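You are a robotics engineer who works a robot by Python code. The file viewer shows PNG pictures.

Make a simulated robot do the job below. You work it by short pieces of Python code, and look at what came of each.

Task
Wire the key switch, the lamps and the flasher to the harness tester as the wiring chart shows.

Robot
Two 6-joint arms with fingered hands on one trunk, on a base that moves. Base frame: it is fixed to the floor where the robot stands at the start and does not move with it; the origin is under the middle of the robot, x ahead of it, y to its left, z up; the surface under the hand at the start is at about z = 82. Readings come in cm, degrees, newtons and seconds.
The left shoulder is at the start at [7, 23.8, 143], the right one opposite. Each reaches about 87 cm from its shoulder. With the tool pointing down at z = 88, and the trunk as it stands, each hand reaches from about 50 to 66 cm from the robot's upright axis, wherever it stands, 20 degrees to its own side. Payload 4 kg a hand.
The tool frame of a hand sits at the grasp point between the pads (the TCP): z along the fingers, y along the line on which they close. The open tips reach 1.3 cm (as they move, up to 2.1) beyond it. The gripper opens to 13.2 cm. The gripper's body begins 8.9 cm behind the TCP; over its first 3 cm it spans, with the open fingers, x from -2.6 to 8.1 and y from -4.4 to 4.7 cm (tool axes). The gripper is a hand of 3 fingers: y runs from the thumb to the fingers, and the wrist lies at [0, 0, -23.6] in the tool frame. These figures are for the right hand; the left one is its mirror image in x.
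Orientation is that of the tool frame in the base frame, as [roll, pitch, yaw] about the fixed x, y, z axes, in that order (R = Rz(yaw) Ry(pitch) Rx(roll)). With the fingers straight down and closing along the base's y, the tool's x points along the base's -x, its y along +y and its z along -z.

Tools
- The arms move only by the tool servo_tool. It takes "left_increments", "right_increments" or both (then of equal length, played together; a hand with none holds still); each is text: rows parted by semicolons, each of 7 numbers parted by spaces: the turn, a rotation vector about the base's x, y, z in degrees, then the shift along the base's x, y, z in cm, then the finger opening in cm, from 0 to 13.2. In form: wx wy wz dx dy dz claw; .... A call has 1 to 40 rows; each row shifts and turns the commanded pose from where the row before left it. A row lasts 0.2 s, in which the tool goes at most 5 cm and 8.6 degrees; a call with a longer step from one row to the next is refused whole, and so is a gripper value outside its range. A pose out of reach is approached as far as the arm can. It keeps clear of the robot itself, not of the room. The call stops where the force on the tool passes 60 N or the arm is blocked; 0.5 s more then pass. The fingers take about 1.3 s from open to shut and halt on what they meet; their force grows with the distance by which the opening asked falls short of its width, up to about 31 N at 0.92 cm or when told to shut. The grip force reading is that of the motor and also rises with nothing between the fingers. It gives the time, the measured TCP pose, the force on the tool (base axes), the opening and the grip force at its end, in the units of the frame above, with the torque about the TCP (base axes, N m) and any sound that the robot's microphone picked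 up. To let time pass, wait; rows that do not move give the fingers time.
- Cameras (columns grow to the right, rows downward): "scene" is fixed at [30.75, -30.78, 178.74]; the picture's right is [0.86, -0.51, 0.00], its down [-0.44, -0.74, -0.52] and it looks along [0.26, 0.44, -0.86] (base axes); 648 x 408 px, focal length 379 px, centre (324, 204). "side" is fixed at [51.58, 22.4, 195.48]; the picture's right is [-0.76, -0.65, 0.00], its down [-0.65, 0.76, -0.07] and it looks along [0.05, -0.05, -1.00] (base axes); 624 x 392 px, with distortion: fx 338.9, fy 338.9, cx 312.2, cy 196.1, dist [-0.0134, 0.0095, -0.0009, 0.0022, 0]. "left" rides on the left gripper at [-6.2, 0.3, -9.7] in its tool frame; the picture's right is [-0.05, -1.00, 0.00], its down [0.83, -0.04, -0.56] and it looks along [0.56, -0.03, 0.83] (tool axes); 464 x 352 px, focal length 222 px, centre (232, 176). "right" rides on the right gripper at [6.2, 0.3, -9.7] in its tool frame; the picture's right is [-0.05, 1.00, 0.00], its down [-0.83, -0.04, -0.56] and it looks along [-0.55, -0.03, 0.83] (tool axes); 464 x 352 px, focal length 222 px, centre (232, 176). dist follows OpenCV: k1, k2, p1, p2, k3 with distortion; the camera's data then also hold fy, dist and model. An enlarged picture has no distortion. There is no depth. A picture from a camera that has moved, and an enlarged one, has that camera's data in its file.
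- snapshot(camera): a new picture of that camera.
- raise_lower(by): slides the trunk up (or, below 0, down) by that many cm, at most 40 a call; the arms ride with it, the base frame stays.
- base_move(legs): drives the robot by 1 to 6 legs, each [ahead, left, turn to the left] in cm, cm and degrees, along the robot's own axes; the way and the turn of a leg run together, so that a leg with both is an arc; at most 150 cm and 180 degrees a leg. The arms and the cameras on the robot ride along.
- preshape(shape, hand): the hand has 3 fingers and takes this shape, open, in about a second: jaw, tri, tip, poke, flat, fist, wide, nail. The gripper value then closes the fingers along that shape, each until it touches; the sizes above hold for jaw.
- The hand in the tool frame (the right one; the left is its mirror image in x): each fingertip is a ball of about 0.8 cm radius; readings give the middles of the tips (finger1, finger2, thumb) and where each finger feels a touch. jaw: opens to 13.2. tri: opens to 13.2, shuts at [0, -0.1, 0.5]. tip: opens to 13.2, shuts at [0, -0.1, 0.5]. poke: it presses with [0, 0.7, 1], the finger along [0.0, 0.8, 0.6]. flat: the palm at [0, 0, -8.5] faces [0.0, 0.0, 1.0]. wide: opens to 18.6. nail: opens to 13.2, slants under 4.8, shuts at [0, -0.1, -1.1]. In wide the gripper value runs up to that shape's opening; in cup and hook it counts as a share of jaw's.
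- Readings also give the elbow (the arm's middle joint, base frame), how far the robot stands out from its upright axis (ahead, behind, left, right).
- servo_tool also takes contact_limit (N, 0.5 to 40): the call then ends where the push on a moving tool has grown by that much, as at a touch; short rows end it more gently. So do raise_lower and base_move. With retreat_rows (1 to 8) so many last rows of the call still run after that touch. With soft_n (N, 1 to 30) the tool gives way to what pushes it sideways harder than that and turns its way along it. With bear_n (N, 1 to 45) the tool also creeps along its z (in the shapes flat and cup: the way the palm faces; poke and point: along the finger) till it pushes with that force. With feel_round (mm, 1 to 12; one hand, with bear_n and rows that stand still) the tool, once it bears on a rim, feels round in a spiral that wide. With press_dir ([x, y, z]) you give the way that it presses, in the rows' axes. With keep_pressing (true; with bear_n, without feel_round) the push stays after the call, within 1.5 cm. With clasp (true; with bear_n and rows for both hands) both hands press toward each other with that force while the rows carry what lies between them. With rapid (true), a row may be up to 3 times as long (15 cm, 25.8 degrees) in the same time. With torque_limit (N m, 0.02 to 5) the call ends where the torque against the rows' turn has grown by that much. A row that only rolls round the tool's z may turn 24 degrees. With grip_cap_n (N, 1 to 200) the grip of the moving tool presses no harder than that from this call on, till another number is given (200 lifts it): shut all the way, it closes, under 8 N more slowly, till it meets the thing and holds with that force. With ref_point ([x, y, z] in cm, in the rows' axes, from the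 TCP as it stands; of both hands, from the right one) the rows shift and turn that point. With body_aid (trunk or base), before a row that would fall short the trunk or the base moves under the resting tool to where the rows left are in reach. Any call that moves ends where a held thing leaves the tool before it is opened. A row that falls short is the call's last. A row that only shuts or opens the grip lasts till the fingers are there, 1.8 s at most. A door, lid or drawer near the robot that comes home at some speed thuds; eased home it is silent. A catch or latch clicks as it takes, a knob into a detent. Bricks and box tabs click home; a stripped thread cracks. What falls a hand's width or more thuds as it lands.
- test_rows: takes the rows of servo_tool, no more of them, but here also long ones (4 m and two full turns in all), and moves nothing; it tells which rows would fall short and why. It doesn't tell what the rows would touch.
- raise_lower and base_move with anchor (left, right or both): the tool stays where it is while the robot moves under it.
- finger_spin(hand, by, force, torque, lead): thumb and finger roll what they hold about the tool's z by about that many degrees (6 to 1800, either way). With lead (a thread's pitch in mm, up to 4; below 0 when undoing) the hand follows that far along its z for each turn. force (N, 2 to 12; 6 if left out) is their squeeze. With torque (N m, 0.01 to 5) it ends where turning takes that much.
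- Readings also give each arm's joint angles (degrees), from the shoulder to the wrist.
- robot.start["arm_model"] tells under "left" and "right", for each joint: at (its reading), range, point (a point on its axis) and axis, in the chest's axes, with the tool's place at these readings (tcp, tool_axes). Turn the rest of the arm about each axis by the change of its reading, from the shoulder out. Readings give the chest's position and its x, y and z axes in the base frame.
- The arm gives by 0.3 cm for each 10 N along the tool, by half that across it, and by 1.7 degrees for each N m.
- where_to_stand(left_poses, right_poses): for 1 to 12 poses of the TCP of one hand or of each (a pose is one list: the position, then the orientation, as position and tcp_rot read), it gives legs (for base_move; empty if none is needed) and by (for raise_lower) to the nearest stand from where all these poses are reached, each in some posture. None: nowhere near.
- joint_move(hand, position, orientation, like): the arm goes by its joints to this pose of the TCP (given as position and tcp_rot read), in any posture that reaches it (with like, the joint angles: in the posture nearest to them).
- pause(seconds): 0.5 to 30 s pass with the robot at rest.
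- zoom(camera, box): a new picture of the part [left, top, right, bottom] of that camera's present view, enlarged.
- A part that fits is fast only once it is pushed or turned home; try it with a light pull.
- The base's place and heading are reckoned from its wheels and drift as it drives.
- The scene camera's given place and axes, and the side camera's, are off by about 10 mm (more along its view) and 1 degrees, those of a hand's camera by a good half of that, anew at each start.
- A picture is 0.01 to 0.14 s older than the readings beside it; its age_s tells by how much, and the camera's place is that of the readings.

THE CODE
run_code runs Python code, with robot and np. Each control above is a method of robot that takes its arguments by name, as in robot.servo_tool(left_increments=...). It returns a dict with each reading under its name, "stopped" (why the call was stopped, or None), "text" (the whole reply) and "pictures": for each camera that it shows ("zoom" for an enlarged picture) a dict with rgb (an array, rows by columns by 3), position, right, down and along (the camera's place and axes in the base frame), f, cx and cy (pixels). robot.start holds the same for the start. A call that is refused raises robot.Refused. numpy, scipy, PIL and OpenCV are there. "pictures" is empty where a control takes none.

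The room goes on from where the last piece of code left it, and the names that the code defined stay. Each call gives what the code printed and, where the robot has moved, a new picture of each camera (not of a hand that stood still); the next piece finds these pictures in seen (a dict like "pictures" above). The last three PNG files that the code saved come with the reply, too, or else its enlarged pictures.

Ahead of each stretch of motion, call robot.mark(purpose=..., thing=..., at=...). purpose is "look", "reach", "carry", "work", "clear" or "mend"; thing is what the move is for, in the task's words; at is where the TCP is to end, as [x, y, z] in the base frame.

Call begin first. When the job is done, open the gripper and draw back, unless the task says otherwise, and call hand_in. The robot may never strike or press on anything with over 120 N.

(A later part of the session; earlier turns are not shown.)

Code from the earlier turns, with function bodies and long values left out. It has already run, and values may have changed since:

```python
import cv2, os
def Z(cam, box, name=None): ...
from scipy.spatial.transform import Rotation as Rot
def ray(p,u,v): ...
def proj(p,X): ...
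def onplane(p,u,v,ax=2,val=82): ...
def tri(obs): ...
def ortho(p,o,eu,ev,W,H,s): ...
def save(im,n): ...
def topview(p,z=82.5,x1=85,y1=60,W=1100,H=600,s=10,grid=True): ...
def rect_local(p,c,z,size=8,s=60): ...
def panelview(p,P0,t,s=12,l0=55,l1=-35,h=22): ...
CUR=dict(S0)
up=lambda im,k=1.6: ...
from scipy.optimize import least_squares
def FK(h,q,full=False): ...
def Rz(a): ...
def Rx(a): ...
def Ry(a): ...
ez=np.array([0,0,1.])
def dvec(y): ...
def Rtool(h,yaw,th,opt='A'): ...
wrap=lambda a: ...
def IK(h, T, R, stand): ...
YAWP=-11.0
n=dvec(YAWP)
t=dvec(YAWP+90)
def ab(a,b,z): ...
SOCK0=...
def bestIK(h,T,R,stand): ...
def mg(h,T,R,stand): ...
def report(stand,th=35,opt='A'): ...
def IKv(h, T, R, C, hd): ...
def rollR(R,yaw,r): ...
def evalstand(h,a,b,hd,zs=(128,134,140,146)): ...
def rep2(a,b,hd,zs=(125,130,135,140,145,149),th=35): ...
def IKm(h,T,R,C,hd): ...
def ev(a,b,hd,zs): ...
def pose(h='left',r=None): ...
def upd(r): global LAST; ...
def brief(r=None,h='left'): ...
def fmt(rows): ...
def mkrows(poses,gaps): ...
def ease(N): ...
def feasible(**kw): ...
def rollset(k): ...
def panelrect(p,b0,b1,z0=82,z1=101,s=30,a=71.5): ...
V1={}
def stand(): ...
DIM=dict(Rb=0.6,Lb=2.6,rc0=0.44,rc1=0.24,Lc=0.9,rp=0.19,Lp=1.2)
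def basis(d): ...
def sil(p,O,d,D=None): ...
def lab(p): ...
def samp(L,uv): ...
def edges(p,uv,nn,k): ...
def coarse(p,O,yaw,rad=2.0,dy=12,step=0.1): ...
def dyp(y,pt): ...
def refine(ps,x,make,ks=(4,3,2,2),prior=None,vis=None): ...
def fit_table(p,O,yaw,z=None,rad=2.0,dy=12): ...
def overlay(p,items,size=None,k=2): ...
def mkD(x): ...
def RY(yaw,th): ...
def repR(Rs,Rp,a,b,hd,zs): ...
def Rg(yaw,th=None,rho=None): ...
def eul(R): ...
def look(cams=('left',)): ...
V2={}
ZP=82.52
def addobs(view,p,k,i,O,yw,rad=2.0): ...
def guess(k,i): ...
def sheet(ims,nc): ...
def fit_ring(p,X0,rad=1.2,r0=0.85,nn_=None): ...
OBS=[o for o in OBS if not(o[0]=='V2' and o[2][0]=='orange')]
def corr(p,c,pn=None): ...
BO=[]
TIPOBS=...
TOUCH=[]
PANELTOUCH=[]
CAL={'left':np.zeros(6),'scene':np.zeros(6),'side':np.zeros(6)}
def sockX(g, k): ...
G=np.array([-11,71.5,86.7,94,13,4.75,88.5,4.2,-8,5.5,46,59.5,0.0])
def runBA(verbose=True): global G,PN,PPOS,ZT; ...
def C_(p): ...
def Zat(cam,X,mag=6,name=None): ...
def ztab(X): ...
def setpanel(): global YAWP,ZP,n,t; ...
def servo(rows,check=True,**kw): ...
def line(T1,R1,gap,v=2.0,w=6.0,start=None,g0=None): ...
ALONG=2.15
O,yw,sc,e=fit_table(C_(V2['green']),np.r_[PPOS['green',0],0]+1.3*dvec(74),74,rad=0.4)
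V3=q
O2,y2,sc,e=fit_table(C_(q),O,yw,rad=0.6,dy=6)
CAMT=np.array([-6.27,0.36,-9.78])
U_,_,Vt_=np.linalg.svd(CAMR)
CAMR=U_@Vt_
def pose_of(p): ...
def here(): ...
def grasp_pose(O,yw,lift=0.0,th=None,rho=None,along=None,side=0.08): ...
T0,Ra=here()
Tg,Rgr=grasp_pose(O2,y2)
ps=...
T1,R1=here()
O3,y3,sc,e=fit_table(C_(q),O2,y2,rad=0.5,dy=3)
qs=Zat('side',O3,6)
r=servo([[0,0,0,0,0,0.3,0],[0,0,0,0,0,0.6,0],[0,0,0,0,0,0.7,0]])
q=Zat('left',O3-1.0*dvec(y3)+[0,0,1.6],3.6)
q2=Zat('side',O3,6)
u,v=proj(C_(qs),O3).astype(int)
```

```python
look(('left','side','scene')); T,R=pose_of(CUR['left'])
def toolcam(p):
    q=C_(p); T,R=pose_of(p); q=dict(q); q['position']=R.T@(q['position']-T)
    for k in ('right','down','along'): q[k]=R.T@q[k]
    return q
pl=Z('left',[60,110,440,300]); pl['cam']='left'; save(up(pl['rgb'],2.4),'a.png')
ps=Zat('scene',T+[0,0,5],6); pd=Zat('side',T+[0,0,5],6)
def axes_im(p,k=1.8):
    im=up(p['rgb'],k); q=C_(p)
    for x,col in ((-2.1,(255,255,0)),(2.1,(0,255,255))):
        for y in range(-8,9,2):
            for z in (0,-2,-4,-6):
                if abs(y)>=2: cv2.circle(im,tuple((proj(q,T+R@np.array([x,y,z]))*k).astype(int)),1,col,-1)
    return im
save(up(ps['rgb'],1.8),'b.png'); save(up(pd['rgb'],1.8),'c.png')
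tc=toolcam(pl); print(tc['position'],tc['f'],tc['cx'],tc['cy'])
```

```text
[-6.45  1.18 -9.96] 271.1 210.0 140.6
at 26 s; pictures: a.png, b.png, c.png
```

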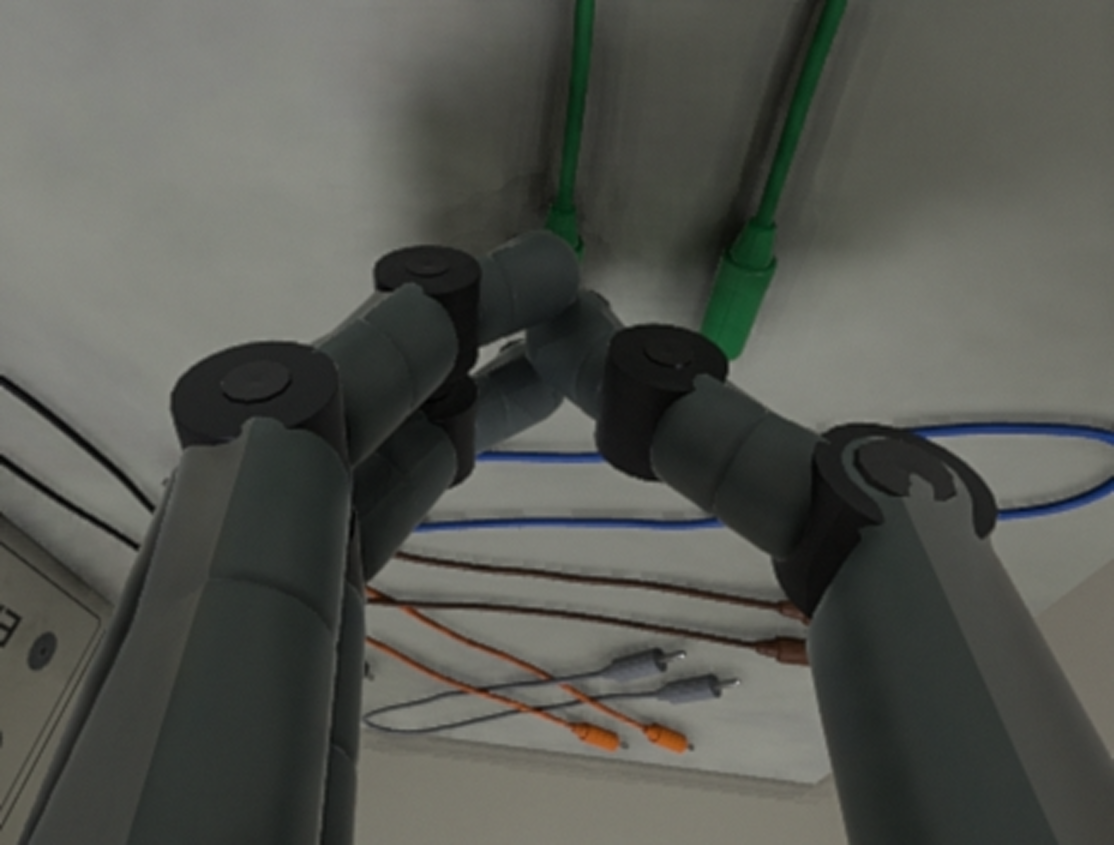

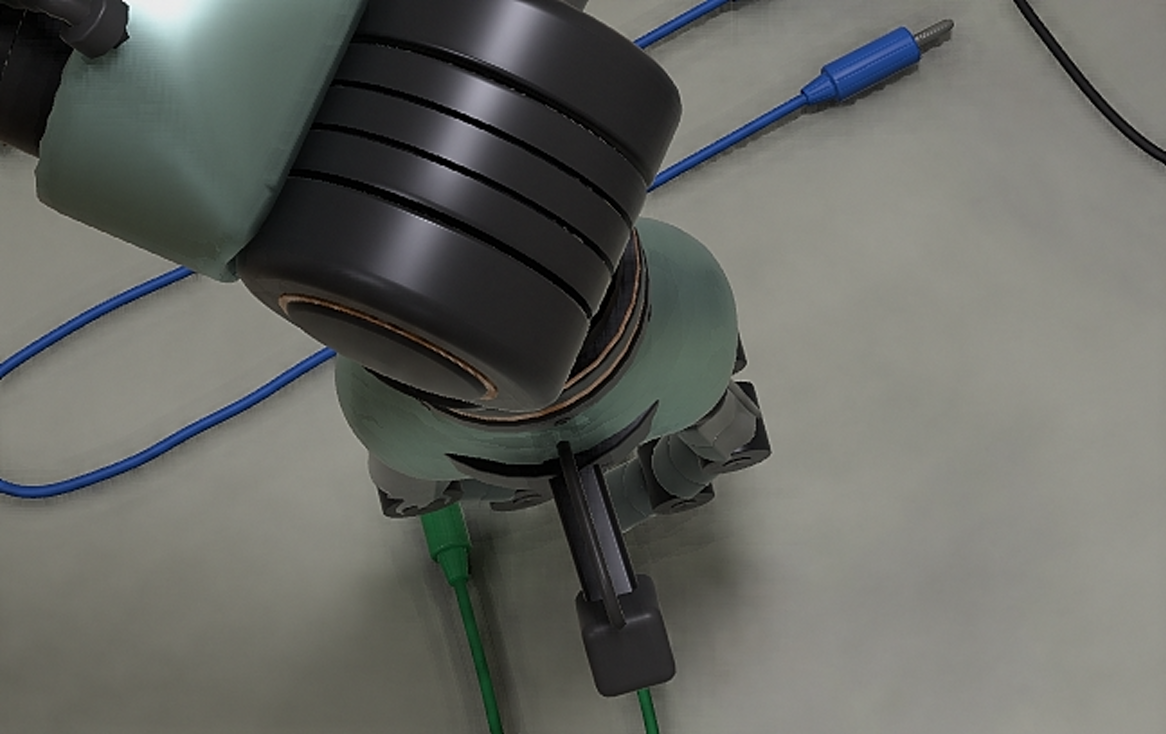

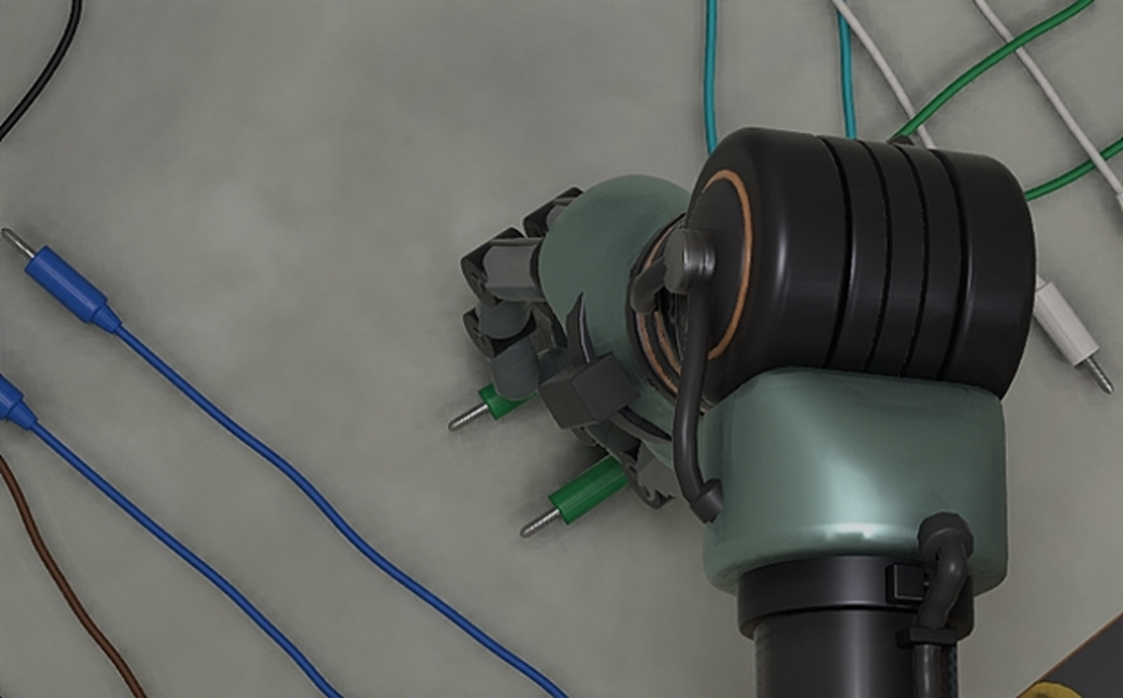

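```python
ts=dict(C_(ps)); ts['position']=R.T@(ts['position']-T)
td=dict(C_(pd)); td['position']=R.T@(td['position']-T)
for k in ('right','down','along'): ts[k]=R.T@ts[k]; td[k]=R.T@td[k]
for nm,a_,b_ in (('Rr distal cap',(428,267),(688,501)),('Rr knuckle cap',(256,380),(741,459)),('Th distal cap',(668,352),(522,499)),('Th knuckle cap',(903,468),(415,508))):
    print(nm,tri([(tc,a_[0]/2.4,a_[1]/2.4),(ts,b_[0]/1.8,b_[1]/1.8)]), [onplane(tc,a_[0]/2.4,a_[1]/2.4,0,x) for x in ((-2.0,-2.2) if nm[0]=='R' else (-0.9,-1.1))])
for nm,uv,x in (('Rr dist edges',[(375,270),(481,270)],-2.0),('Rr kn edges',[(172,400),(338,380)],-2.1),('Th dist',[(607,355),(728,360)],-0.9),('Th kn',[(815,460),(995,500)],-1.0)):
    print(nm,[onplane(tc,u/2.4,v/2.4,0,x) for u,v in uv])
for z in (-12,-14,-15): print('box corner if z',z,[onplane(td,u/1.8,v/1.8,2,z) for u,v in ((541,384),(562,428),(567,378),(587,424))])
print('camera housing',[onplane(ts,u/1.8,v/1.8,2,-11) for u,v in ((600,694),(675,682))])
```

```text
Rr distal cap (array([-1.83,  2.1 , -0.99]), array([0., 0.])) [array([-2.  ,  2.07, -1.31]), array([-2.2 ,  2.03, -1.7 ])]
Rr knuckle cap (array([-1.96,  3.69, -4.16]), array([0.03, 0.03])) [array([-2.  ,  3.7 , -4.18]), array([-2.2 ,  3.59, -4.44])]
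Th distal cap (array([-0.73, -1.79, -1.41]), array([0.06, 0.06])) [array([-0.9 , -1.64, -1.71]), array([-1.1 , -1.54, -2.01])]
Th knuckle cap (array([-0.88, -4.18, -4.02]), array([0.08, 0.08])) [array([-0.9 , -4.06, -4.11]), array([-1.1 , -3.87, -4.32])]
Rr dist edges [array([-2.  ,  2.82, -1.47]), array([-2.  ,  1.28, -1.34])]
Rr kn edges [array([-2.1 ,  4.38, -4.7 ]), array([-2.1 ,  2.77, -4.27])]
Th dist [array([-0.9 , -0.67, -1.85]), array([-0.9 , -2.52, -1.88])]
Th kn [array([-1.  , -2.92, -4.12]), array([-1. , -4.8, -4.7])]
box corner if z -12 [array([  4.43,   0.76, -12.  ]), array([  4.58,  -0.56, -12.  ]), array([  3.71,   0.51, -12.  ]), array([  3.91,  -0.84, -12.  ])]
box corner if z -14 [array([  5.05,   0.96, -14.  ]), array([  5.19,  -0.33, -14.  ]), array([  4.34,   0.71, -14.  ]), array([  4.54,  -0.61, -14.  ])]
box corner if z -15 [array([  5.35,   1.06, -15.  ]), array([  5.5 ,  -0.22, -15.  ]), array([  4.66,   0.81, -15.  ]), array([  4.85,  -0.49, -15.  ])]
camera housing [array([ -7.91,  -0.6 , -11.  ]), array([ -8.1 ,   1.07, -11.  ])]
at 26 s; pictures: none, as the robot has not moved
```

```python
PSI=29.5
def RY(yaw,th=54,roll=0,psi=None): return rollR(Rtool('left',yaw,th,'B')@Rz(PSI if psi is None else psi),yaw,roll)
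SOCK={k:sockX(G,k) for k in SOCK0}
PL={}
for v,p,kk,O,y in OBS:
    if v=='side': PL[kk]=(np.r_[PPOS[kk],ZP]+1.3*dvec(y+0.7),y+0.7)
def showIK(T,R,zs=(147.9,),lab=''):
    s=stand()
    for z in zs:
        so=IK('left',T,R,[s[0],s[1],z,s[3]])
        print(lab,z,' | '.join(f"{np.round(q[[0,1,3,4,5,6]]).astype(int).tolist()} m{m:.0f}" for q,e,m in so[:2]))
for k in ('9','6','EARTH','RUN','HIGH','FEED','STOP','1','5'): showIK(SOCK[k]-2.2*n,RY(YAWP),(147.9,140),k)
for kk,(O,y) in PL.items():
    if kk[1]==0: showIK(O-2.15*dvec(y)+[0,0,.5],RY(y),(147.9,138),f'{kk[0]} {y:.0f}')
```

```text
9 147.9 [-6, 14, 73, -42, -32, 134] m37 | [-6, 14, 73, 138, 32, -46] m26
9 140 [-12, 19, 93, -28, -44, 122] m42 | [-12, 19, 93, 152, 44, -58] m12
6 147.9 [-19, 30, 75, -38, -24, 148] m24 | [-19, 30, 75, 142, 24, -32] m22
6 140 [-28, 41, 94, -22, -37, 144] m28 | [-28, 41, 94, 158, 37, -36] m6
EARTH 147.9 [-21, 38, 54, -96, -11, -144] m28 | [-21, 38, 54, 84, 11, 36] m45
EARTH 140 [-38, 53, 78, -46, -21, -176] m-4 | [-38, 53, 78, 134, 21, 4] m28
RUN 147.9 [-25, 48, 40, -155, -19, -74] m9 | [-25, 48, 40, 25, 19, 106] m38
RUN 140 [-54, 66, 66, -89, -21, -113] m12 | [-54, 66, 66, 91, 21, 67] m12
HIGH 147.9 [-39, 53, 79, -45, -21, -176] m-4 | [-39, 53, 79, 135, 21, 4] m27
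HIGH 140 
FEED 147.9 [10, 1, 53, -64, -32, 146] m24 | [10, 1, 53, 116, 32, -34] m24
FEED 140 [2, 1, 77, -45, -42, 123] m24 | [2, 1, 77, 135, 42, -57] m24
STOP 147.9 [26, -9, 36, -75, -39, 152] m14 | [26, -9, 36, 105, 39, -28] m14
STOP 140 [17, -11, 64, -58, -48, 125] m12 | [17, -11, 64, 122, 48, -55] m12
1 147.9 [-27, 40, 92, -24, -35, 144] m28 | [-27, 40, 92, 156, 35, -36] m8
1 140 [-37, 59, 108, -15, -47, 155] m17 | [-37, 59, 108, 165, 47, -25] m-1
5 147.9 [-6, 11, 88, -34, -44, 120] m34 | [-6, 11, 88, 146, 44, -60] m18
5 140 [-8, 15, 104, -25, -57, 112] m38 | [-8, 15, 104, 155, 57, -68] m9
black 95 147.9 
black 95 138 [15, 36, 37, -10, -89, -176] m-4 | [15, 36, 37, 170, 89, 4] m-6
grey 215 147.9 
grey 215 138 
orange 128 147.9 
orange 128 138 [-13, 48, 50, 32, -99, -152] m16 | [-13, 48, 50, -148, 99, 28] m16
brown 169 147.9 
brown 169 138 [-20, 48, 64, 70, -107, -108] m8 | [-20, 48, 64, -110, 107, 72] m8
blue 0 147.9 [-30, 23, 75, -63, -31, 178] m-6 | [-30, 23, 75, 117, 31, -2] m36
blue 0 138 [-45, 36, 101, -41, -45, 167] m5 | [-45, 36, 101, 139, 45, -13] m21
green 73 147.9 [6, -3, 51, -46, -93, -165] m7 | [6, -3, 51, 134, 93, 15] m20
green 73 138 [-3, -3, 82, -50, -108, 179] m-7 | [-3, -3, 82, 130, 108, -1] m7
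white 165 147.9 
white 165 138 [13, 10, 62, 37, -123, -87] m-8 | [13, 10, 62, -143, 123, 93] m-8
teal -51 147.9 [7, 9, 49, 81, -9, -15] m32 | [7, 9, 49, -99, 9, 165] m7
teal -51 138 [-3, 13, 81, 23, -24, 48] m36 | [-3, 13, 81, -157, 24, -132] m7
yellow 56 147.9 
yellow 56 138 
red 180 147.9 
red 180 138 [40, -3, 20, 37, -99, -77] m16 | [40, -3, 20, -143, 99, 103] m16
at 26 s; pictures: none, as the robot has not moved
```

```python
RR_T=np.array([-1.2,1.07,0.47]); TH_T=np.array([0,-1.13,0.30])
def pinch_frame(th=48,dz=0.17):
    """rotation of the tool for a plug pointing along +x, and the point of the tool that lies on the plug's axis"""
    v=RR_T-TH_T
    def f(x):
        R=Rot.from_rotvec(x).as_matrix()@Rtool('left',0,th)@Rz(-29)
        w=R@v; return [w[0],w[2]+dz,R[0,2]-np.sin(np.radians(th))]
    x=least_squares(f,[0,0,0]).x; R=Rot.from_rotvec(x).as_matrix()@Rtool('left',0,th)@Rz(-29)
    c=TH_T+v*0.52-R.T@np.array([0,0,0.93-dz*0.52-0.522])
    return R,c
RP,CP=pinch_frame(48); print(RP,CP,RP@(RR_T-CP),RP@(TH_T-CP),RP@(np.array([1.2,1.07,.47])-CP),RP@(np.array([-6.45,1.18,-9.96])-CP))
ALONG=2.1
def grasp_pose(O,yw,th=48,along=None):
    R0_,c=pinch_frame(th); R=Rz(yw)@R0_; P=np.array(O,float)-(ALONG if along is None else along)*dvec(yw); P[2]=ztab(O)+0.522
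    return P-R@c,R
Tg,Rgr=grasp_pose(O3+[0,0.08,0],y3); showIK(Tg,Rgr,lab='green0')
for k in ('9','6','EARTH','RUN','HIGH','FEED','STOP','1','5'): showIK(*[(SOCK[k]-2.2*n),Rz(YAWP)@RP],(147.9,),k)
for kk,(O_,y_) in PL.items():
    if kk[1]==0: showIK(*grasp_pose(O_,y_),(147.9,141),f'{kk[0]} {y_:.0f}')
```

```text
[[ 0.61  0.28  0.74]
 [ 0.43 -0.9  -0.02]
 [ 0.66  0.34 -0.67]] [-0.84 -0.09  0.6 ] [ 0.   -1.2   0.24] [-0.    1.3   0.41] [ 1.46 -0.16  1.83] [-10.92  -3.35   3.77]
green0 147.9 [0, -2, 64, -42, -93, 66] m21 | [0, -2, 64, 138, 93, -114] m21
9 147.9 [-6, 16, 76, -25, -35, -4] m39 | [-6, 16, 76, 155, 35, 176] m-4
6 147.9 [-19, 33, 77, -17, -26, 7] m47 | [-19, 33, 77, 163, 26, -173] m-1
EARTH 147.9 [-22, 41, 57, -53, -5, 52] m44 | [-22, 41, 57, 127, 5, -128] m37
RUN 147.9 [-26, 51, 42, -176, -15, -175] m-12 | [-26, 51, 42, 4, 15, 5] m40
HIGH 147.9 [-40, 57, 80, -27, -17, 46] m26 | [-40, 57, 80, 153, 17, -134] m11
FEED 147.9 [9, 3, 57, -46, -34, 5] m26 | [9, 3, 57, 134, 34, -175] m-3
STOP 147.9 [25, -8, 42, -59, -40, 12] m15 | [25, -8, 42, 121, 40, -168] m4
1 147.9 [-27, 44, 94, -9, -36, 11] m39 | [-27, 44, 94, 171, 36, -169] m-7
5 147.9 [-5, 14, 90, -22, -49, -12] m37 | [-5, 14, 90, 158, 49, 168] m4
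black 95 147.9 
black 95 141 [12, 37, 40, -3, -84, 60] m31 | [12, 37, 40, 177, 84, -120] m-13
grey 215 147.9 
grey 215 141 
orange 128 147.9 
orange 128 141 [-17, 49, 53, 36, -92, 85] m23 | [-17, 49, 53, -144, 92, -95] m20
brown 169 147.9 [-7, 37, 43, 52, -96, 116] m19 | [-7, 37, 43, -128, 96, -64] m19
brown 169 141 [-23, 47, 68, 68, -100, 129] m15 | [-23, 47, 68, -112, 100, -51] m15
blue 0 147.9 [-33, 28, 80, -44, -30, 40] m33 | [-33, 28, 80, 136, 30, -140] m28
blue 0 141 [-43, 38, 98, -32, -40, 37] m23 | [-43, 38, 98, 148, 40, -143] m16
green 73 147.9 [0, -2, 64, -42, -93, 66] m21 | [0, -2, 64, 138, 93, -114] m21
green 73 141 [-6, -2, 84, -44, -103, 56] m12 | [-6, -2, 84, 136, 103, -124] m12
white 165 147.9 [21, 7, 35, 26, -101, 138] m14 | [21, 7, 35, -154, 101, -42] m10
white 165 141 [11, 8, 64, 31, -118, 147] m-3 | [11, 8, 64, -149, 118, -33] m-3
teal -51 147.9 [7, 10, 54, 43, -17, -101] m33 | [7, 10, 54, -137, 17, 79] m27
teal -51 141 [0, 13, 76, 26, -29, -79] m36 | [0, 13, 76, -154, 29, 101] m10
yellow 56 147.9 
yellow 56 141 [38, 0, 23, -48, -79, 56] m21 | [38, 0, 23, 132, 79, -124] m21
red 180 147.9 
red 180 141 [40, -4, 18, 31, -93, 158] m14 | [40, -4, 18, -149, 93, -22] m15
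at 26 s; pictures: none, as the robot has not moved
```

```python
robot.mark(purpose='mend',thing='green lead plug',at=Tg.tolist())
T0,Ra=here()
rows=line(Tg+[0,0,2.2],Rgr,1.7,v=2,w=7,start=(T0,Ra))
r=servo(rows); print(r['left_fingertips'])
look(('left','side','scene')); T1,R1=pose_of(CUR['left']); print(T1-Tg)
q=Zat('left',O3-1.0*dvec(y3),3.6); O4,y4,sc,e=fit_table(C_(q),O3,y3,rad=0.6,dy=6); print(O4,y4,sc,e)
save(overlay(C_(q),[(O4,dvec(y4))]),'a.png')
qs=Zat('side',O3,6); print(fit_table(C_(qs),O3,y3,rad=0.6,dy=6)); save(up(qs['rgb'],1.3),'b.png')
```

```text
t 27.7 stop None | pos [50.73, 14.24, 86.05] rot [153.4, -41.9, 108.2] F [0.0, 0.0, 0.2] gap 1.65 grip 0.0 q [-3.0, -1.8, 0.0, 72.5, -42.4, -96.7, 61.9] chest 147.89
[[-1.18, 1.59, 0.44], [1.25, 1.54, 0.52], [-0.05, -1.73, 0.31]]
[-0.07 -0.01  2.26]
[51.55 15.64 82.85] 73.15080606879329 6.608157 0.37301407728503777
(array([51.59, 16.2 , 82.85]), np.float64(73.3319768399729), np.float32(4.8715634), np.float64(0.19458890449663968))
at 28 s; pictures: scene, left, side, a.png, b.png
```

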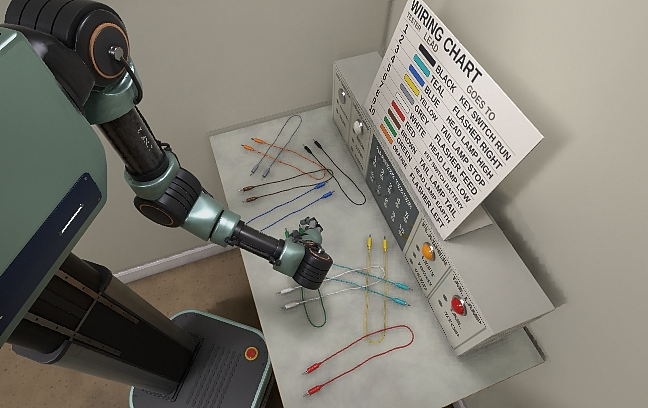

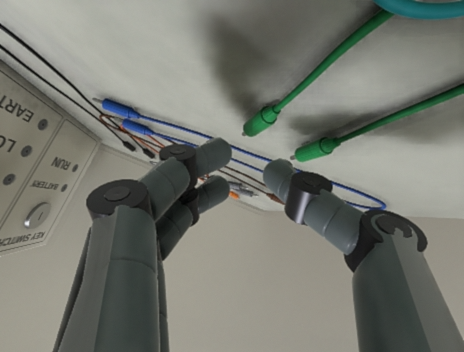

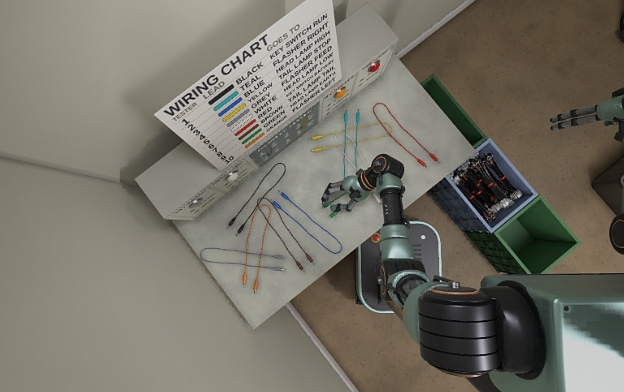

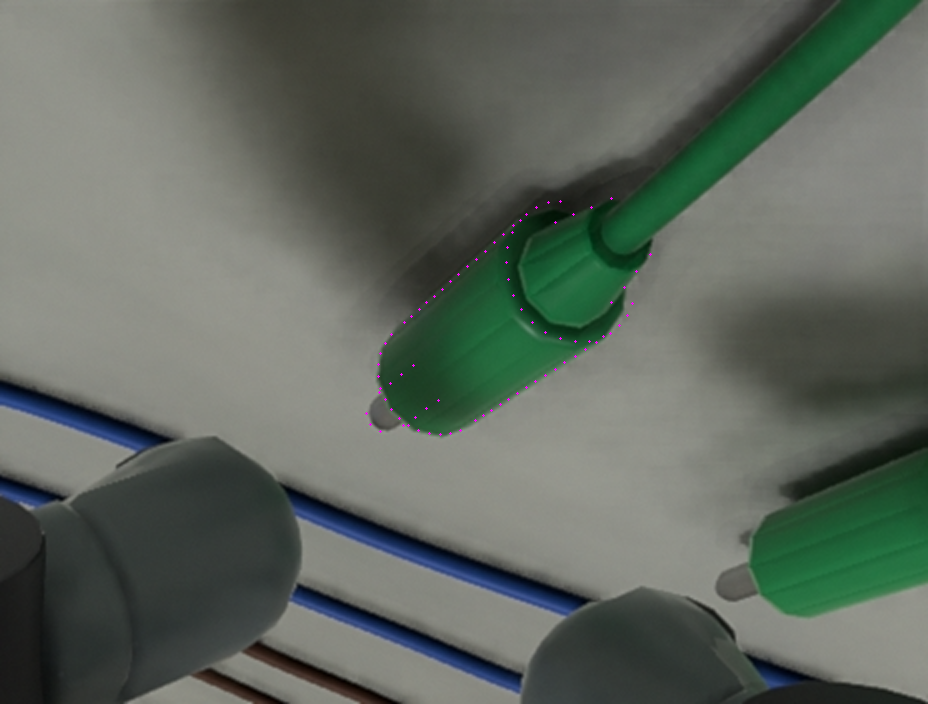

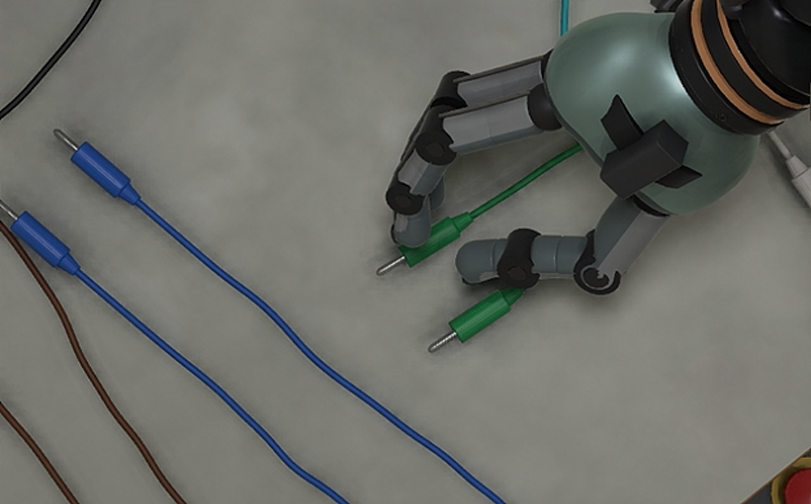

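```python
def runBA(verbose=True):
    global G,ZT,PN,PPOS
    views=sorted({o[0] for o in BO}-{'scene','side'}); pks=sorted({o[2] for o in BO if not isinstance(o[2],str)},key=str)
    init={}
    for v,p,k,uv,s in BO:
        if k in pks and k not in init: init[k]=PPOS[k] if k in PPOS else onplane(C_(p),*uv,2,ZP)[:2]
    x0=np.r_[CAL['left'],CAL['scene'],CAL['side'],G,ZT,np.zeros(6*len(views)),np.concatenate([init[k] for k in pks])]
    i1=34; i2=i1+6*len(views); allv=['scene','side']+views
    vi=np.array([allv.index(o[0]) for o in BO]); keys=list(SOCK0)+pks; ki=np.array([keys.index(o[2]) for o in BO])
    Ms=[]; 
    for o in BO:
        p=o[1]; M=np.stack([p['right'],p['down'],p['along']],1).astype(float); U,_,Vt=np.linalg.svd(M); Ms.append(U@Vt)
    Ms=np.array(Ms); Ps=np.array([o[1]['position'] for o in BO],float); xy=np.array([(o[3]-[o[1]['cx'],o[1]['cy']])/o[1]['f'] for o in BO]); sg=np.array([o[4] for o in BO])
    def f(x,det=False):
        g=x[18:31]; zt=x[31:34]; pn=np.vstack([np.zeros((2,6)),x[i1:i2].reshape(-1,6)]); P=x[i2:].reshape(-1,2)
        cal=np.vstack([x[6:12],x[12:18]]+[x[:6]]*len(views))
        X=np.vstack([np.array([sockX(g,k) for k in SOCK0]),np.c_[P,zt[0]+0.522+zt[1]*(P[:,0]-55)+zt[2]*(P[:,1]-15)]])[ki]
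        Rc=Rot.from_rotvec(cal[:,:3],degrees=True).as_matrix()[vi]; Rn=Rot.from_rotvec(pn[:,:3],degrees=True).as_matrix()[vi]
        pos=Ps+np.einsum('nij,nj->ni',Ms,cal[vi,3:])+pn[vi,3:]; M=Rn@Ms@Rc
        c=np.einsum('nji,nj->ni',M,X-pos); e=(c[:,:2]/c[:,2:]-xy)*c[:,2:]/sg[:,None]
        r=[]
        for p,xt,uv in TIPOBS:
            T,R=pose_of(p); q=corr(p,x[:6]); Xt=T+R@xt; r.append((proj(q,Xt)-uv)*np.linalg.norm(Xt-q['position'])/q['f']/0.12)
        for Xt in TOUCH: r.append([(zt[0]+zt[1]*(Xt[0]-55)+zt[2]*(Xt[1]-15)-Xt[2])/0.08])
        for Xt in PANELTOUCH: r.append([(Xt@dvec(g[0])-g[1])/0.1])
        if det: return e,r
        r+=[x[:3]/0.55,x[3:6]/0.55,x[6:9]/1.5,x[9:12]/1.5,x[12:15]/1.5,x[15:18]/1.5,zt[1:]/0.001,[g[12]/0.001],(x[i1:i2].reshape(-1,6)/np.array([.1,.1,.1,.07,.07,.07])).ravel()]
        return np.concatenate([e.ravel()]+r)
    s=least_squares(f,x0,loss='soft_l1',x_scale='jac',max_nfev=40); x=s.x
    CAL.update(left=x[:6],scene=x[6:12],side=x[12:18]); G=x[18:31]; ZT=x[31:34]; PN=dict(zip(views,x[i1:i2].reshape(-1,6))); PPOS=dict(zip(pks,x[i2:].reshape(-1,2)))
    sd=np.sqrt(np.diag(np.linalg.pinv(s.jac.T@s.jac))); setpanel(); SOCK.update({k:sockX(G,k) for k in SOCK0})
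    if verbose:
        print('cost',round(s.cost,1),len(s.fun)); print('CAL',CAL); print('sd hand',sd[:6]); print('G',G,'sd',sd[18:24]); print('table',ZT[0],ZT[1:]*100,sd[31]); print('PN',PN)
        e,R_=f(x,True); print('worst',[(BO[i][0],BO[i][2],e[i].round(1)) for i in np.argsort(-np.linalg.norm(e,axis=1))[:6]]); print('tips etc',R_)
for o in BO: o[1]['cam']=o[0] if o[0] in CAL else 'left'
def fit_free(q,O,yw,rad=0.8,dy=6):
    O1,y1,sc,e=fit_table(q,O,yw,rad=rad,dy=dy)
    x,e=refine([q],[*O1,y1],lambda x:(x[:3],dvec(x[3])),ks=(3,2,2)); return x[:3],x[3],e
ims=[]
def add_plug(view,p,kk,O,yw,rad=0.8):
    q=C_(p); O1,y1,e=fit_free(q,O,yw,rad); BO.append((view,p,kk,proj(q,O1-1.3*dvec(y1)),0.04)); print(view,kk,O1,round(y1,1),round(e,2))
    k=min(2,55/(p['f']/np.linalg.norm(O-p['position']))); ims.append(overlay(q,[(O1,dvec(y1))],200,k))
def add_sock(view,p,k,rad=0.6):
    q=C_(p); X,rr,sc,cr=fit_ring(q,SOCK[k],rad); print(view,k,'db,dz',((X-SOCK[k])@t).round(2),(X-SOCK[k])[2].round(2),round(rr,2),round(sc,1)); ims.append(up(cr,2))
    if 0.76<rr<0.9 and sc>1.8: BO.append((view,p,k,proj(q,X),0.02))
add_plug('V3',V3,('green',0),*PL['green',0]); add_plug('V3',V3,('green',1),*PL['green',1])
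for kk in (('green',1),('blue',1)): add_plug('V4',Zat('left',PL[kk][0]-1.3*dvec(PL[kk][1]),4 if kk[0]=='green' else 6),kk,*PL[kk])
for k in ('EARTH','LOW','RUN','BATT'): add_sock('V4',Zat('left',SOCK[k],6),k)
for k in ('2','3','4','6','7','8','9'): add_sock('V1',V1['t1'],k,0.8)
add_plug('V4',q,('green',0,'b'),O4,y4); add_plug('side',qs,('green',0,'b'),O4+[0,.5,0],y4)
save(sheet(ims,7),'a.png'); runBA()
```

```text
V3 ('green', 0) [51.61 16.08 82.93] 73.2 0.3
V3 ('green', 1) [47.55 16.34 83.01] 79.2 0.21
V4 ('green', 1) [47.8  16.59 82.87] 75.9 0.28
V4 ('blue', 1) [64.98 21.53 82.8 ] 1.5 0.42
V4 EARTH db,dz -0.19 -0.14 0.82 2.8
V4 LOW db,dz -0.2 -0.15 0.82 3.0
V4 RUN db,dz -0.22 -0.16 0.81 3.0
V4 BATT db,dz -0.23 -0.16 0.8 3.3
V1 2 db,dz 0.06 -0.07 0.81 2.8
V1 3 db,dz 0.04 -0.05 0.81 2.8
V1 4 db,dz 0.02 -0.04 0.81 2.9
V1 6 db,dz 0.05 -0.06 0.8 2.1
V1 7 db,dz 0.05 -0.04 0.8 2.1
V1 8 db,dz 0.03 -0.03 0.82 2.3
V1 9 db,dz 0.02 -0.02 0.81 2.5
V4 ('green', 0, 'b') [51.55 15.61 82.86] 73.1 0.39
side ('green', 0, 'b') [51.59 16.15 82.09] 73.3 0.25
cost 25.4 295
CAL {'left': array([ 0.53,  0.04,  0.43, -0.8 , -0.19, -0.06]), 'scene': array([ 0.67,  0.03, -0.43,  0.28,  0.11,  2.3 ]), 'side': array([ 0.55, -0.06, -0.74,  0.37,  0.88, -0.75])}
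sd hand [0.08 0.16 0.16 0.08 0.07 0.13]
G [-10.27  71.45  88.01  95.03  12.08   4.61  89.52   4.01  -8.36   4.68  44.74  57.76   0.  ] sd [0.22 0.13 0.11 0.1  0.25 0.02]
table 82.06559468783195 [0.01 0.  ] 0.1164613973026105
PN {'V1': array([ 0.  ,  0.  , -0.04,  0.02, -0.01, -0.01]), 'V2': array([-0.05,  0.  ,  0.02, -0.06, -0.04, -0.01]), 'V3': array([ 0.01,  0.  , -0.02,  0.02,  0.02, -0.02]), 'V4': array([ 0.01, -0.01,  0.03,  0.01,  0.02,  0.04])}
worst [('V3', ('green', 1), array([-1.2, 11.9])), ('V3', ('green', 0), array([ 1. , -3.1])), ('side', ('grey', 0), array([ 0.3, -1.4])), ('V2', ('grey', 0), array([0.4, 0.8])), ('V4', ('green', 0, 'b'), array([0.1, 0.7])), ('V1', '7', array([ 0.5, -0.4]))]
tips etc [array([-1.12, -0.59]), array([0.26, 0.49]), array([0.34, 0.45])]
at 28 s; pictures: a.png
```

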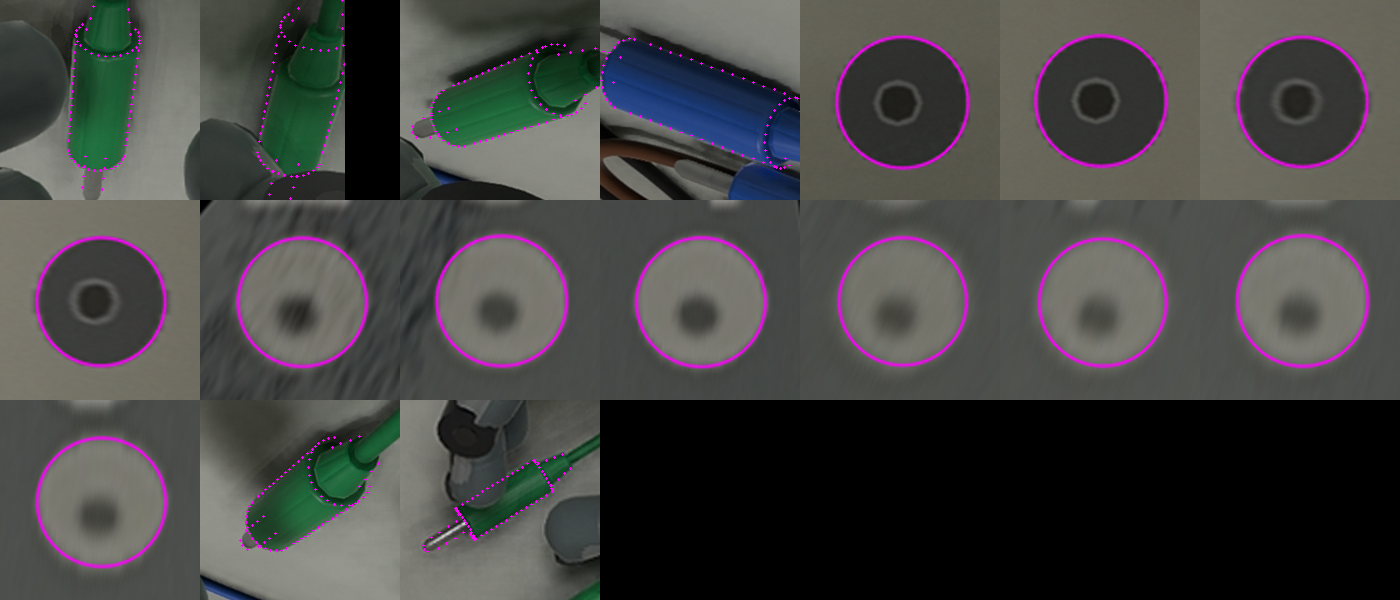

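```python
BO=[o for o in BO if not(o[0] in('V3',) or (o[0]=='V4' and not isinstance(o[2],str)))]
ims=[]
O4,y4,sc,e=fit_table(C_(q),O4+[0,.5,0],y4,rad=0.4,dy=3); print(O4,y4,sc,e)
kk=['Rb','Lb','rc0','rc1','Lc','Lp']
def mkD(x): return (np.array([x[0],x[1],ZP]),dvec(x[2]),{**DIM,**dict(zip(kk,x[3:]))})
for p,(O_,y_) in ((q,(O4,y4)),(V3,PL['green',0]),(V2['green'],PL['green',0]),(V2['green'],PL['green',1]),(V2['yellow'],PL['yellow',1]),(V1['yellow'],PL['yellow',0]),(qs,(O4,y4))):
    O_,y_,_,_=fit_table(C_(p),O_,y_,rad=0.5,dy=3); x0=np.array([O_[0],O_[1],y_]+[DIM[k] for k in kk])
    x,e=refine([C_(p)],x0,mkD,ks=(3,2,2),prior=lambda x:(x[3:]-x0[3:])/0.1); print(np.round(x,3).tolist(),round(e,2))
    ims.append(overlay(C_(p),[mkD(x)],380,min(3,110/(p['f']/np.linalg.norm(O_-p['position'])))))
save(sheet(ims[:4],4),'a.png')
```

```text
[51.6  16.12 82.59] 73.4066905992083 6.156474 0.7059891472740311
[51.592, 16.086, 73.12, 0.54, 2.628, 0.38, 0.22, 0.85, 1.362] 0.18
[51.687, 16.282, 73.309, 0.527, 2.62, 0.396, 0.242, 0.854, 1.37] 0.26
[51.679, 16.155, 73.124, 0.533, 2.597, 0.384, 0.238, 0.853, 1.376] 0.18
[47.816, 17.269, 75.612, 0.529, 2.602, 0.385, 0.237, 0.853, 1.373] 0.19
[66.731, 3.882, 54.466, 0.548, 2.62, 0.37, 0.22, 0.85, 1.331] 0.07
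[69.903, 1.201, 56.265, 0.521, 2.568, 0.386, 0.235, 0.853, 1.379] 0.15
[51.56, 16.242, 73.445, 0.517, 2.575, 0.401, 0.244, 0.854, 1.375] 0.2
at 28 s; pictures: a.png
```

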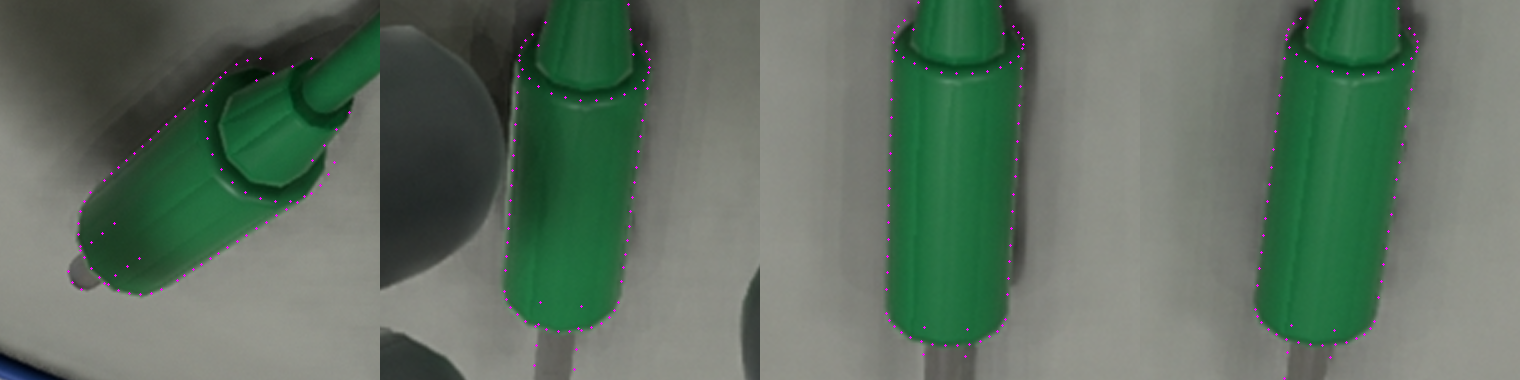

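```python
DIM.update(Rb=0.525,Lb=2.6,rc0=0.385,rc1=0.235,Lc=0.85,Lp=1.37)
O4=np.array([51.6,16.13,ZP]); y4=73.2
Tg,Rgr=grasp_pose(O4,y4); T0,Ra=here(); print(T0-Tg)
ps=[(T0,Ra),(Tg+[0,0,1.9],Rgr),(Tg+[0,0,1.2],Rgr),(Tg+[0,0,.75],Rgr),(Tg+[0,0,.55],Rgr)]
r=servo(mkrows(ps,[1.7]*len(ps)))
r=servo([[0,0,0,0,0,0,1.7]]*6,bear_n=3,press_dir=[0,0,-1]); print(r['left_fingertips'], r.get('left_touch'), r['left_torque'])
look(('left','side','scene')); T1,R1=pose_of(CUR['left']); print(T1-Tg, np.array(r['left_position'])-Tg)
print('tips world',[ (T1+R1@np.array(x))[2].round(2) for x in r['left_fingertips']])
q=Zat('left',O4-1.6*dvec(y4),3.6); O5,y5,sc,e=fit_table(C_(q),O4,y4,rad=0.6,dy=3); print(O5,y5,sc,e)
save(overlay(C_(q),[(O5,dvec(y5))]),'a.png')
qs=Zat('side',O4,6); u,v=proj(C_(qs),O4-2*dvec(y4)).astype(int); save(up(qs['rgb'][v-80:v+80,u-100:u+100],4),'b.png')
```

```text
[-0.03 -0.11  2.52]
t 28.8 stop None | pos [50.89, 14.22, 84.12] rot [153.1, -41.6, 108.7] F [0.0, -0.3, -0.5] gap 1.65 grip 0.1 q [-1.2, -1.6, 0.0, 66.4, -42.1, -93.3, 65.1] chest 147.88
t 30.2 stop None | pos [50.87, 14.19, 83.9] rot [153.2, -41.7, 108.7] F [0.0, -0.2, 2.0] gap 1.66 grip 0.1 q [-0.9, -1.6, 0.0, 65.7, -42.0, -93.0, 65.2] chest 147.89
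    ['left_touch: [-, -, [-0.51, -1.88, 1.41]]']
[[-1.18, 1.59, 0.44], [1.25, 1.54, 0.52], [-0.05, -1.73, 0.31]] [None, None, [-0.51, -1.88, 1.41]] [0.02, 0.02, 0.02]
[ 0.21 -0.    0.29] [ 0.13 -0.1   0.32]
tips world [np.float64(83.33), np.float64(84.87), np.float64(83.04)]
[51.72 16.08 82.59] 73.06126128239501 6.684763 0.4909560045325159
at 30 s; pictures: scene, left, side, a.png, b.png
```

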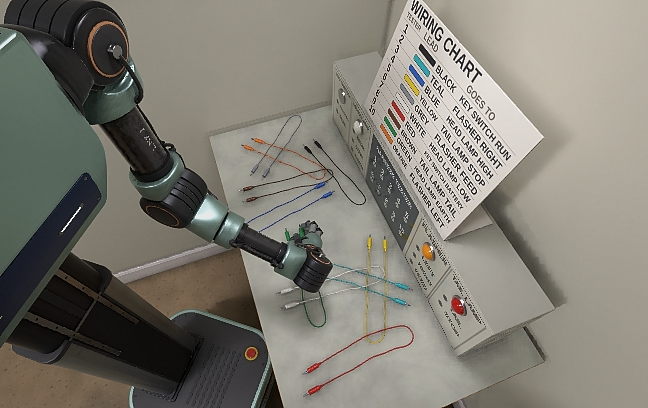

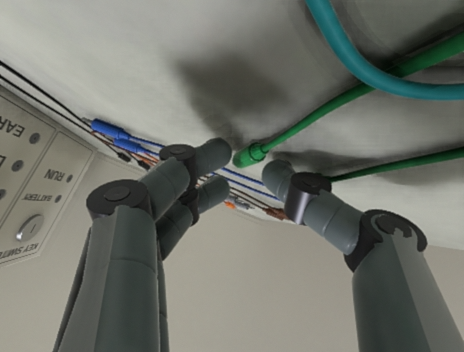

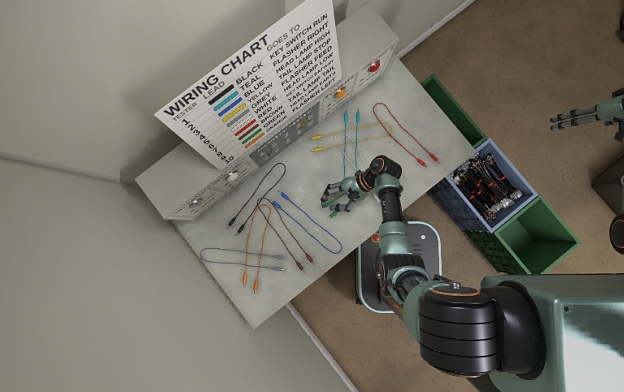

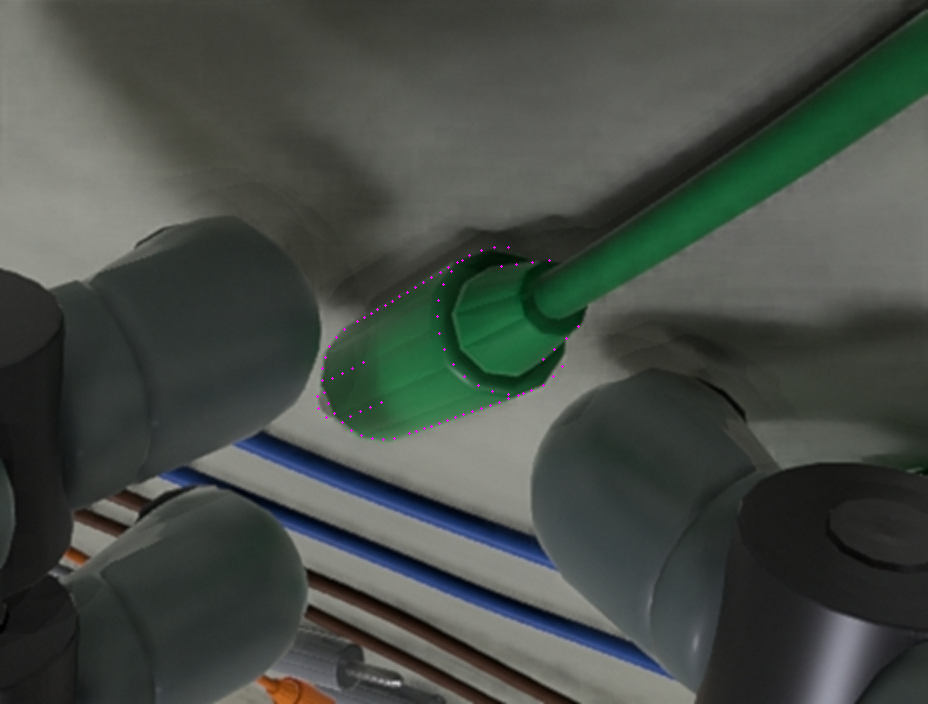

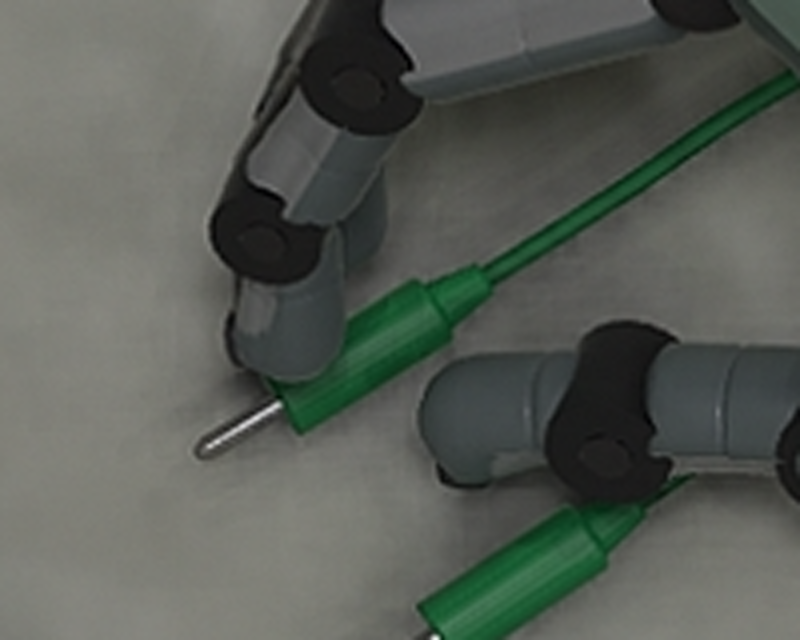

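```python
r=servo([[0,0,0,0,0,-0.08,1.2],[0,0,0,0,0,-0.1,0.8],[0,0,0,0,0,-0.1,0],[0,0,0,0,0,0,0],[0,0,0,0,0,0,0],[0,0,0,0,0,0,0]],grip_cap_n=6); print(r['left_fingertips'], r.get('left_touch'), r['left_torque'])
def peek(name='a.png',mag=3.6):
    look(('left','side')); T1,R1=pose_of(CUR['left']); P=T1+R1@CP
    q=Zat('left',P,mag); qs=Zat('side',P,6); u,v=proj(C_(qs),P).astype(int)
    pad=np.pad(qs['rgb'],((88,88),(100,100),(0,0)))
    save(np.hstack([up(q['rgb'],1.5),up(pad[v:v+176,u:u+200],3)]),name); return q,qs
q,qs=peek()
```

```text
t 32.1 stop None | pos [50.88, 14.21, 83.6] rot [152.9, -41.6, 108.7] F [0.5, 0.5, 1.4] gap 0.37 grip 5.9 q [-0.6, -1.6, 0.0, 64.8, -42.1, -92.6, 65.7] chest 147.89
    ['left_touch: [[-1.42, 0.85, 1.08], -, [-0.45, -0.28, 0.51]]']
[[-1.18, 1.14, 0.51], [1.22, 0.33, 0.44], [-0.03, -0.82, 0.31]] [[-1.42, 0.85, 1.08], None, [-0.45, -0.28, 0.51]] [0.0, -0.1, 0.03]
at 32 s; pictures: scene, left, side, a.png
```

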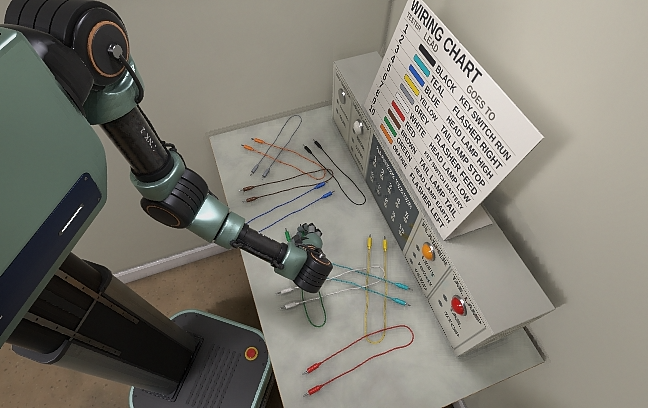

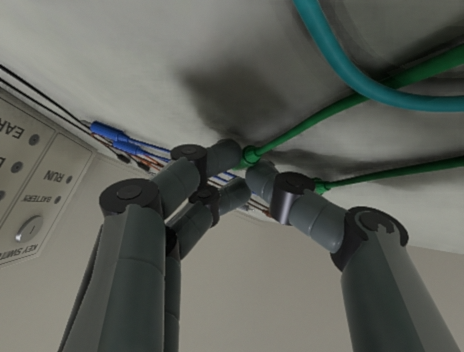

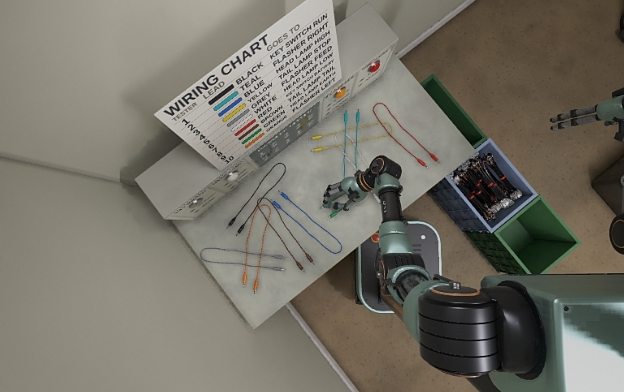

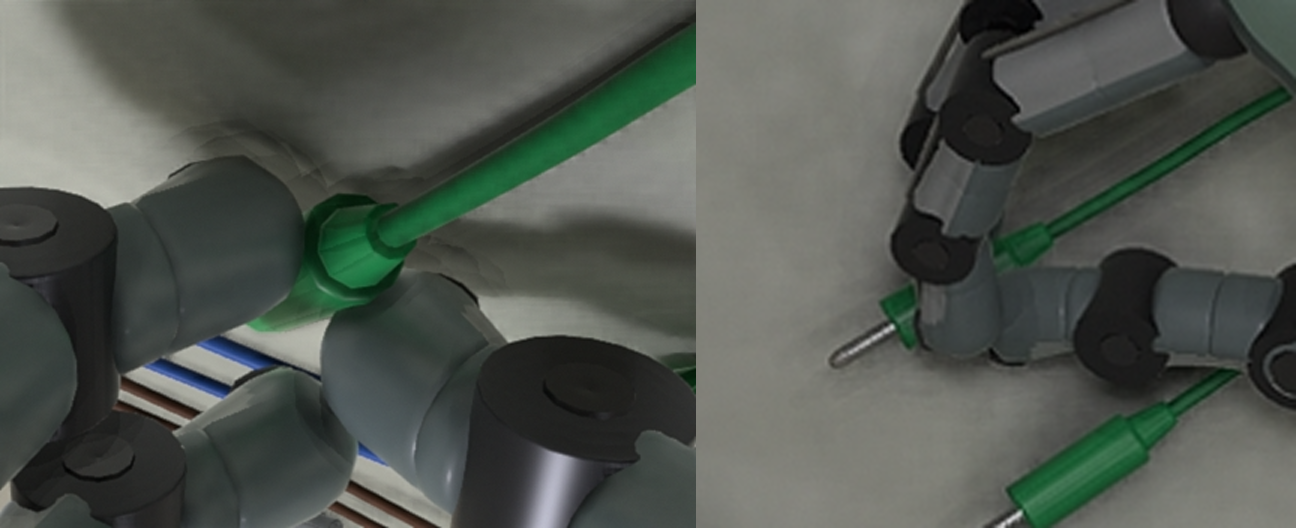

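```python
robot.mark(purpose='carry',thing='green lead plug',at=[50.9,14.2,86.5])
r=servo([[0,0,0,0,0,0.4,0],[0,0,0,0,0,0.8,0],[0,0,0,0,0,0.8,0],[0,0,0,0,0,0.8,0]]); print(r['left_fingertips'], r.get('left_touch'), r['left_torque'])
q,qs=peek()
```

```text
t 33.4 stop stopped in row 4 (left hand): the held thing left the tool; the commanded pose is now the measured one | pos [50.87, 14.38, 85.27] rot [153.2, -41.6, 108.6] F [-0.3, -0.2, -0.2] gap 0.0 grip 3.7 q [-2.5, -1.5, 0.0, 70.6, -42.1, -95.4, 63.1] chest 147.88
    ['stopped in row 4 (left hand): the held thing left the tool; the commanded pose is now the measured one']
[[-1.19, 0.54, 0.53], [1.23, 0.49, 0.56], [0.05, -0.58, 0.39]] None [-0.02, 0.04, 0.0]
at 33 s; pictures: scene, left, side, a.png
```

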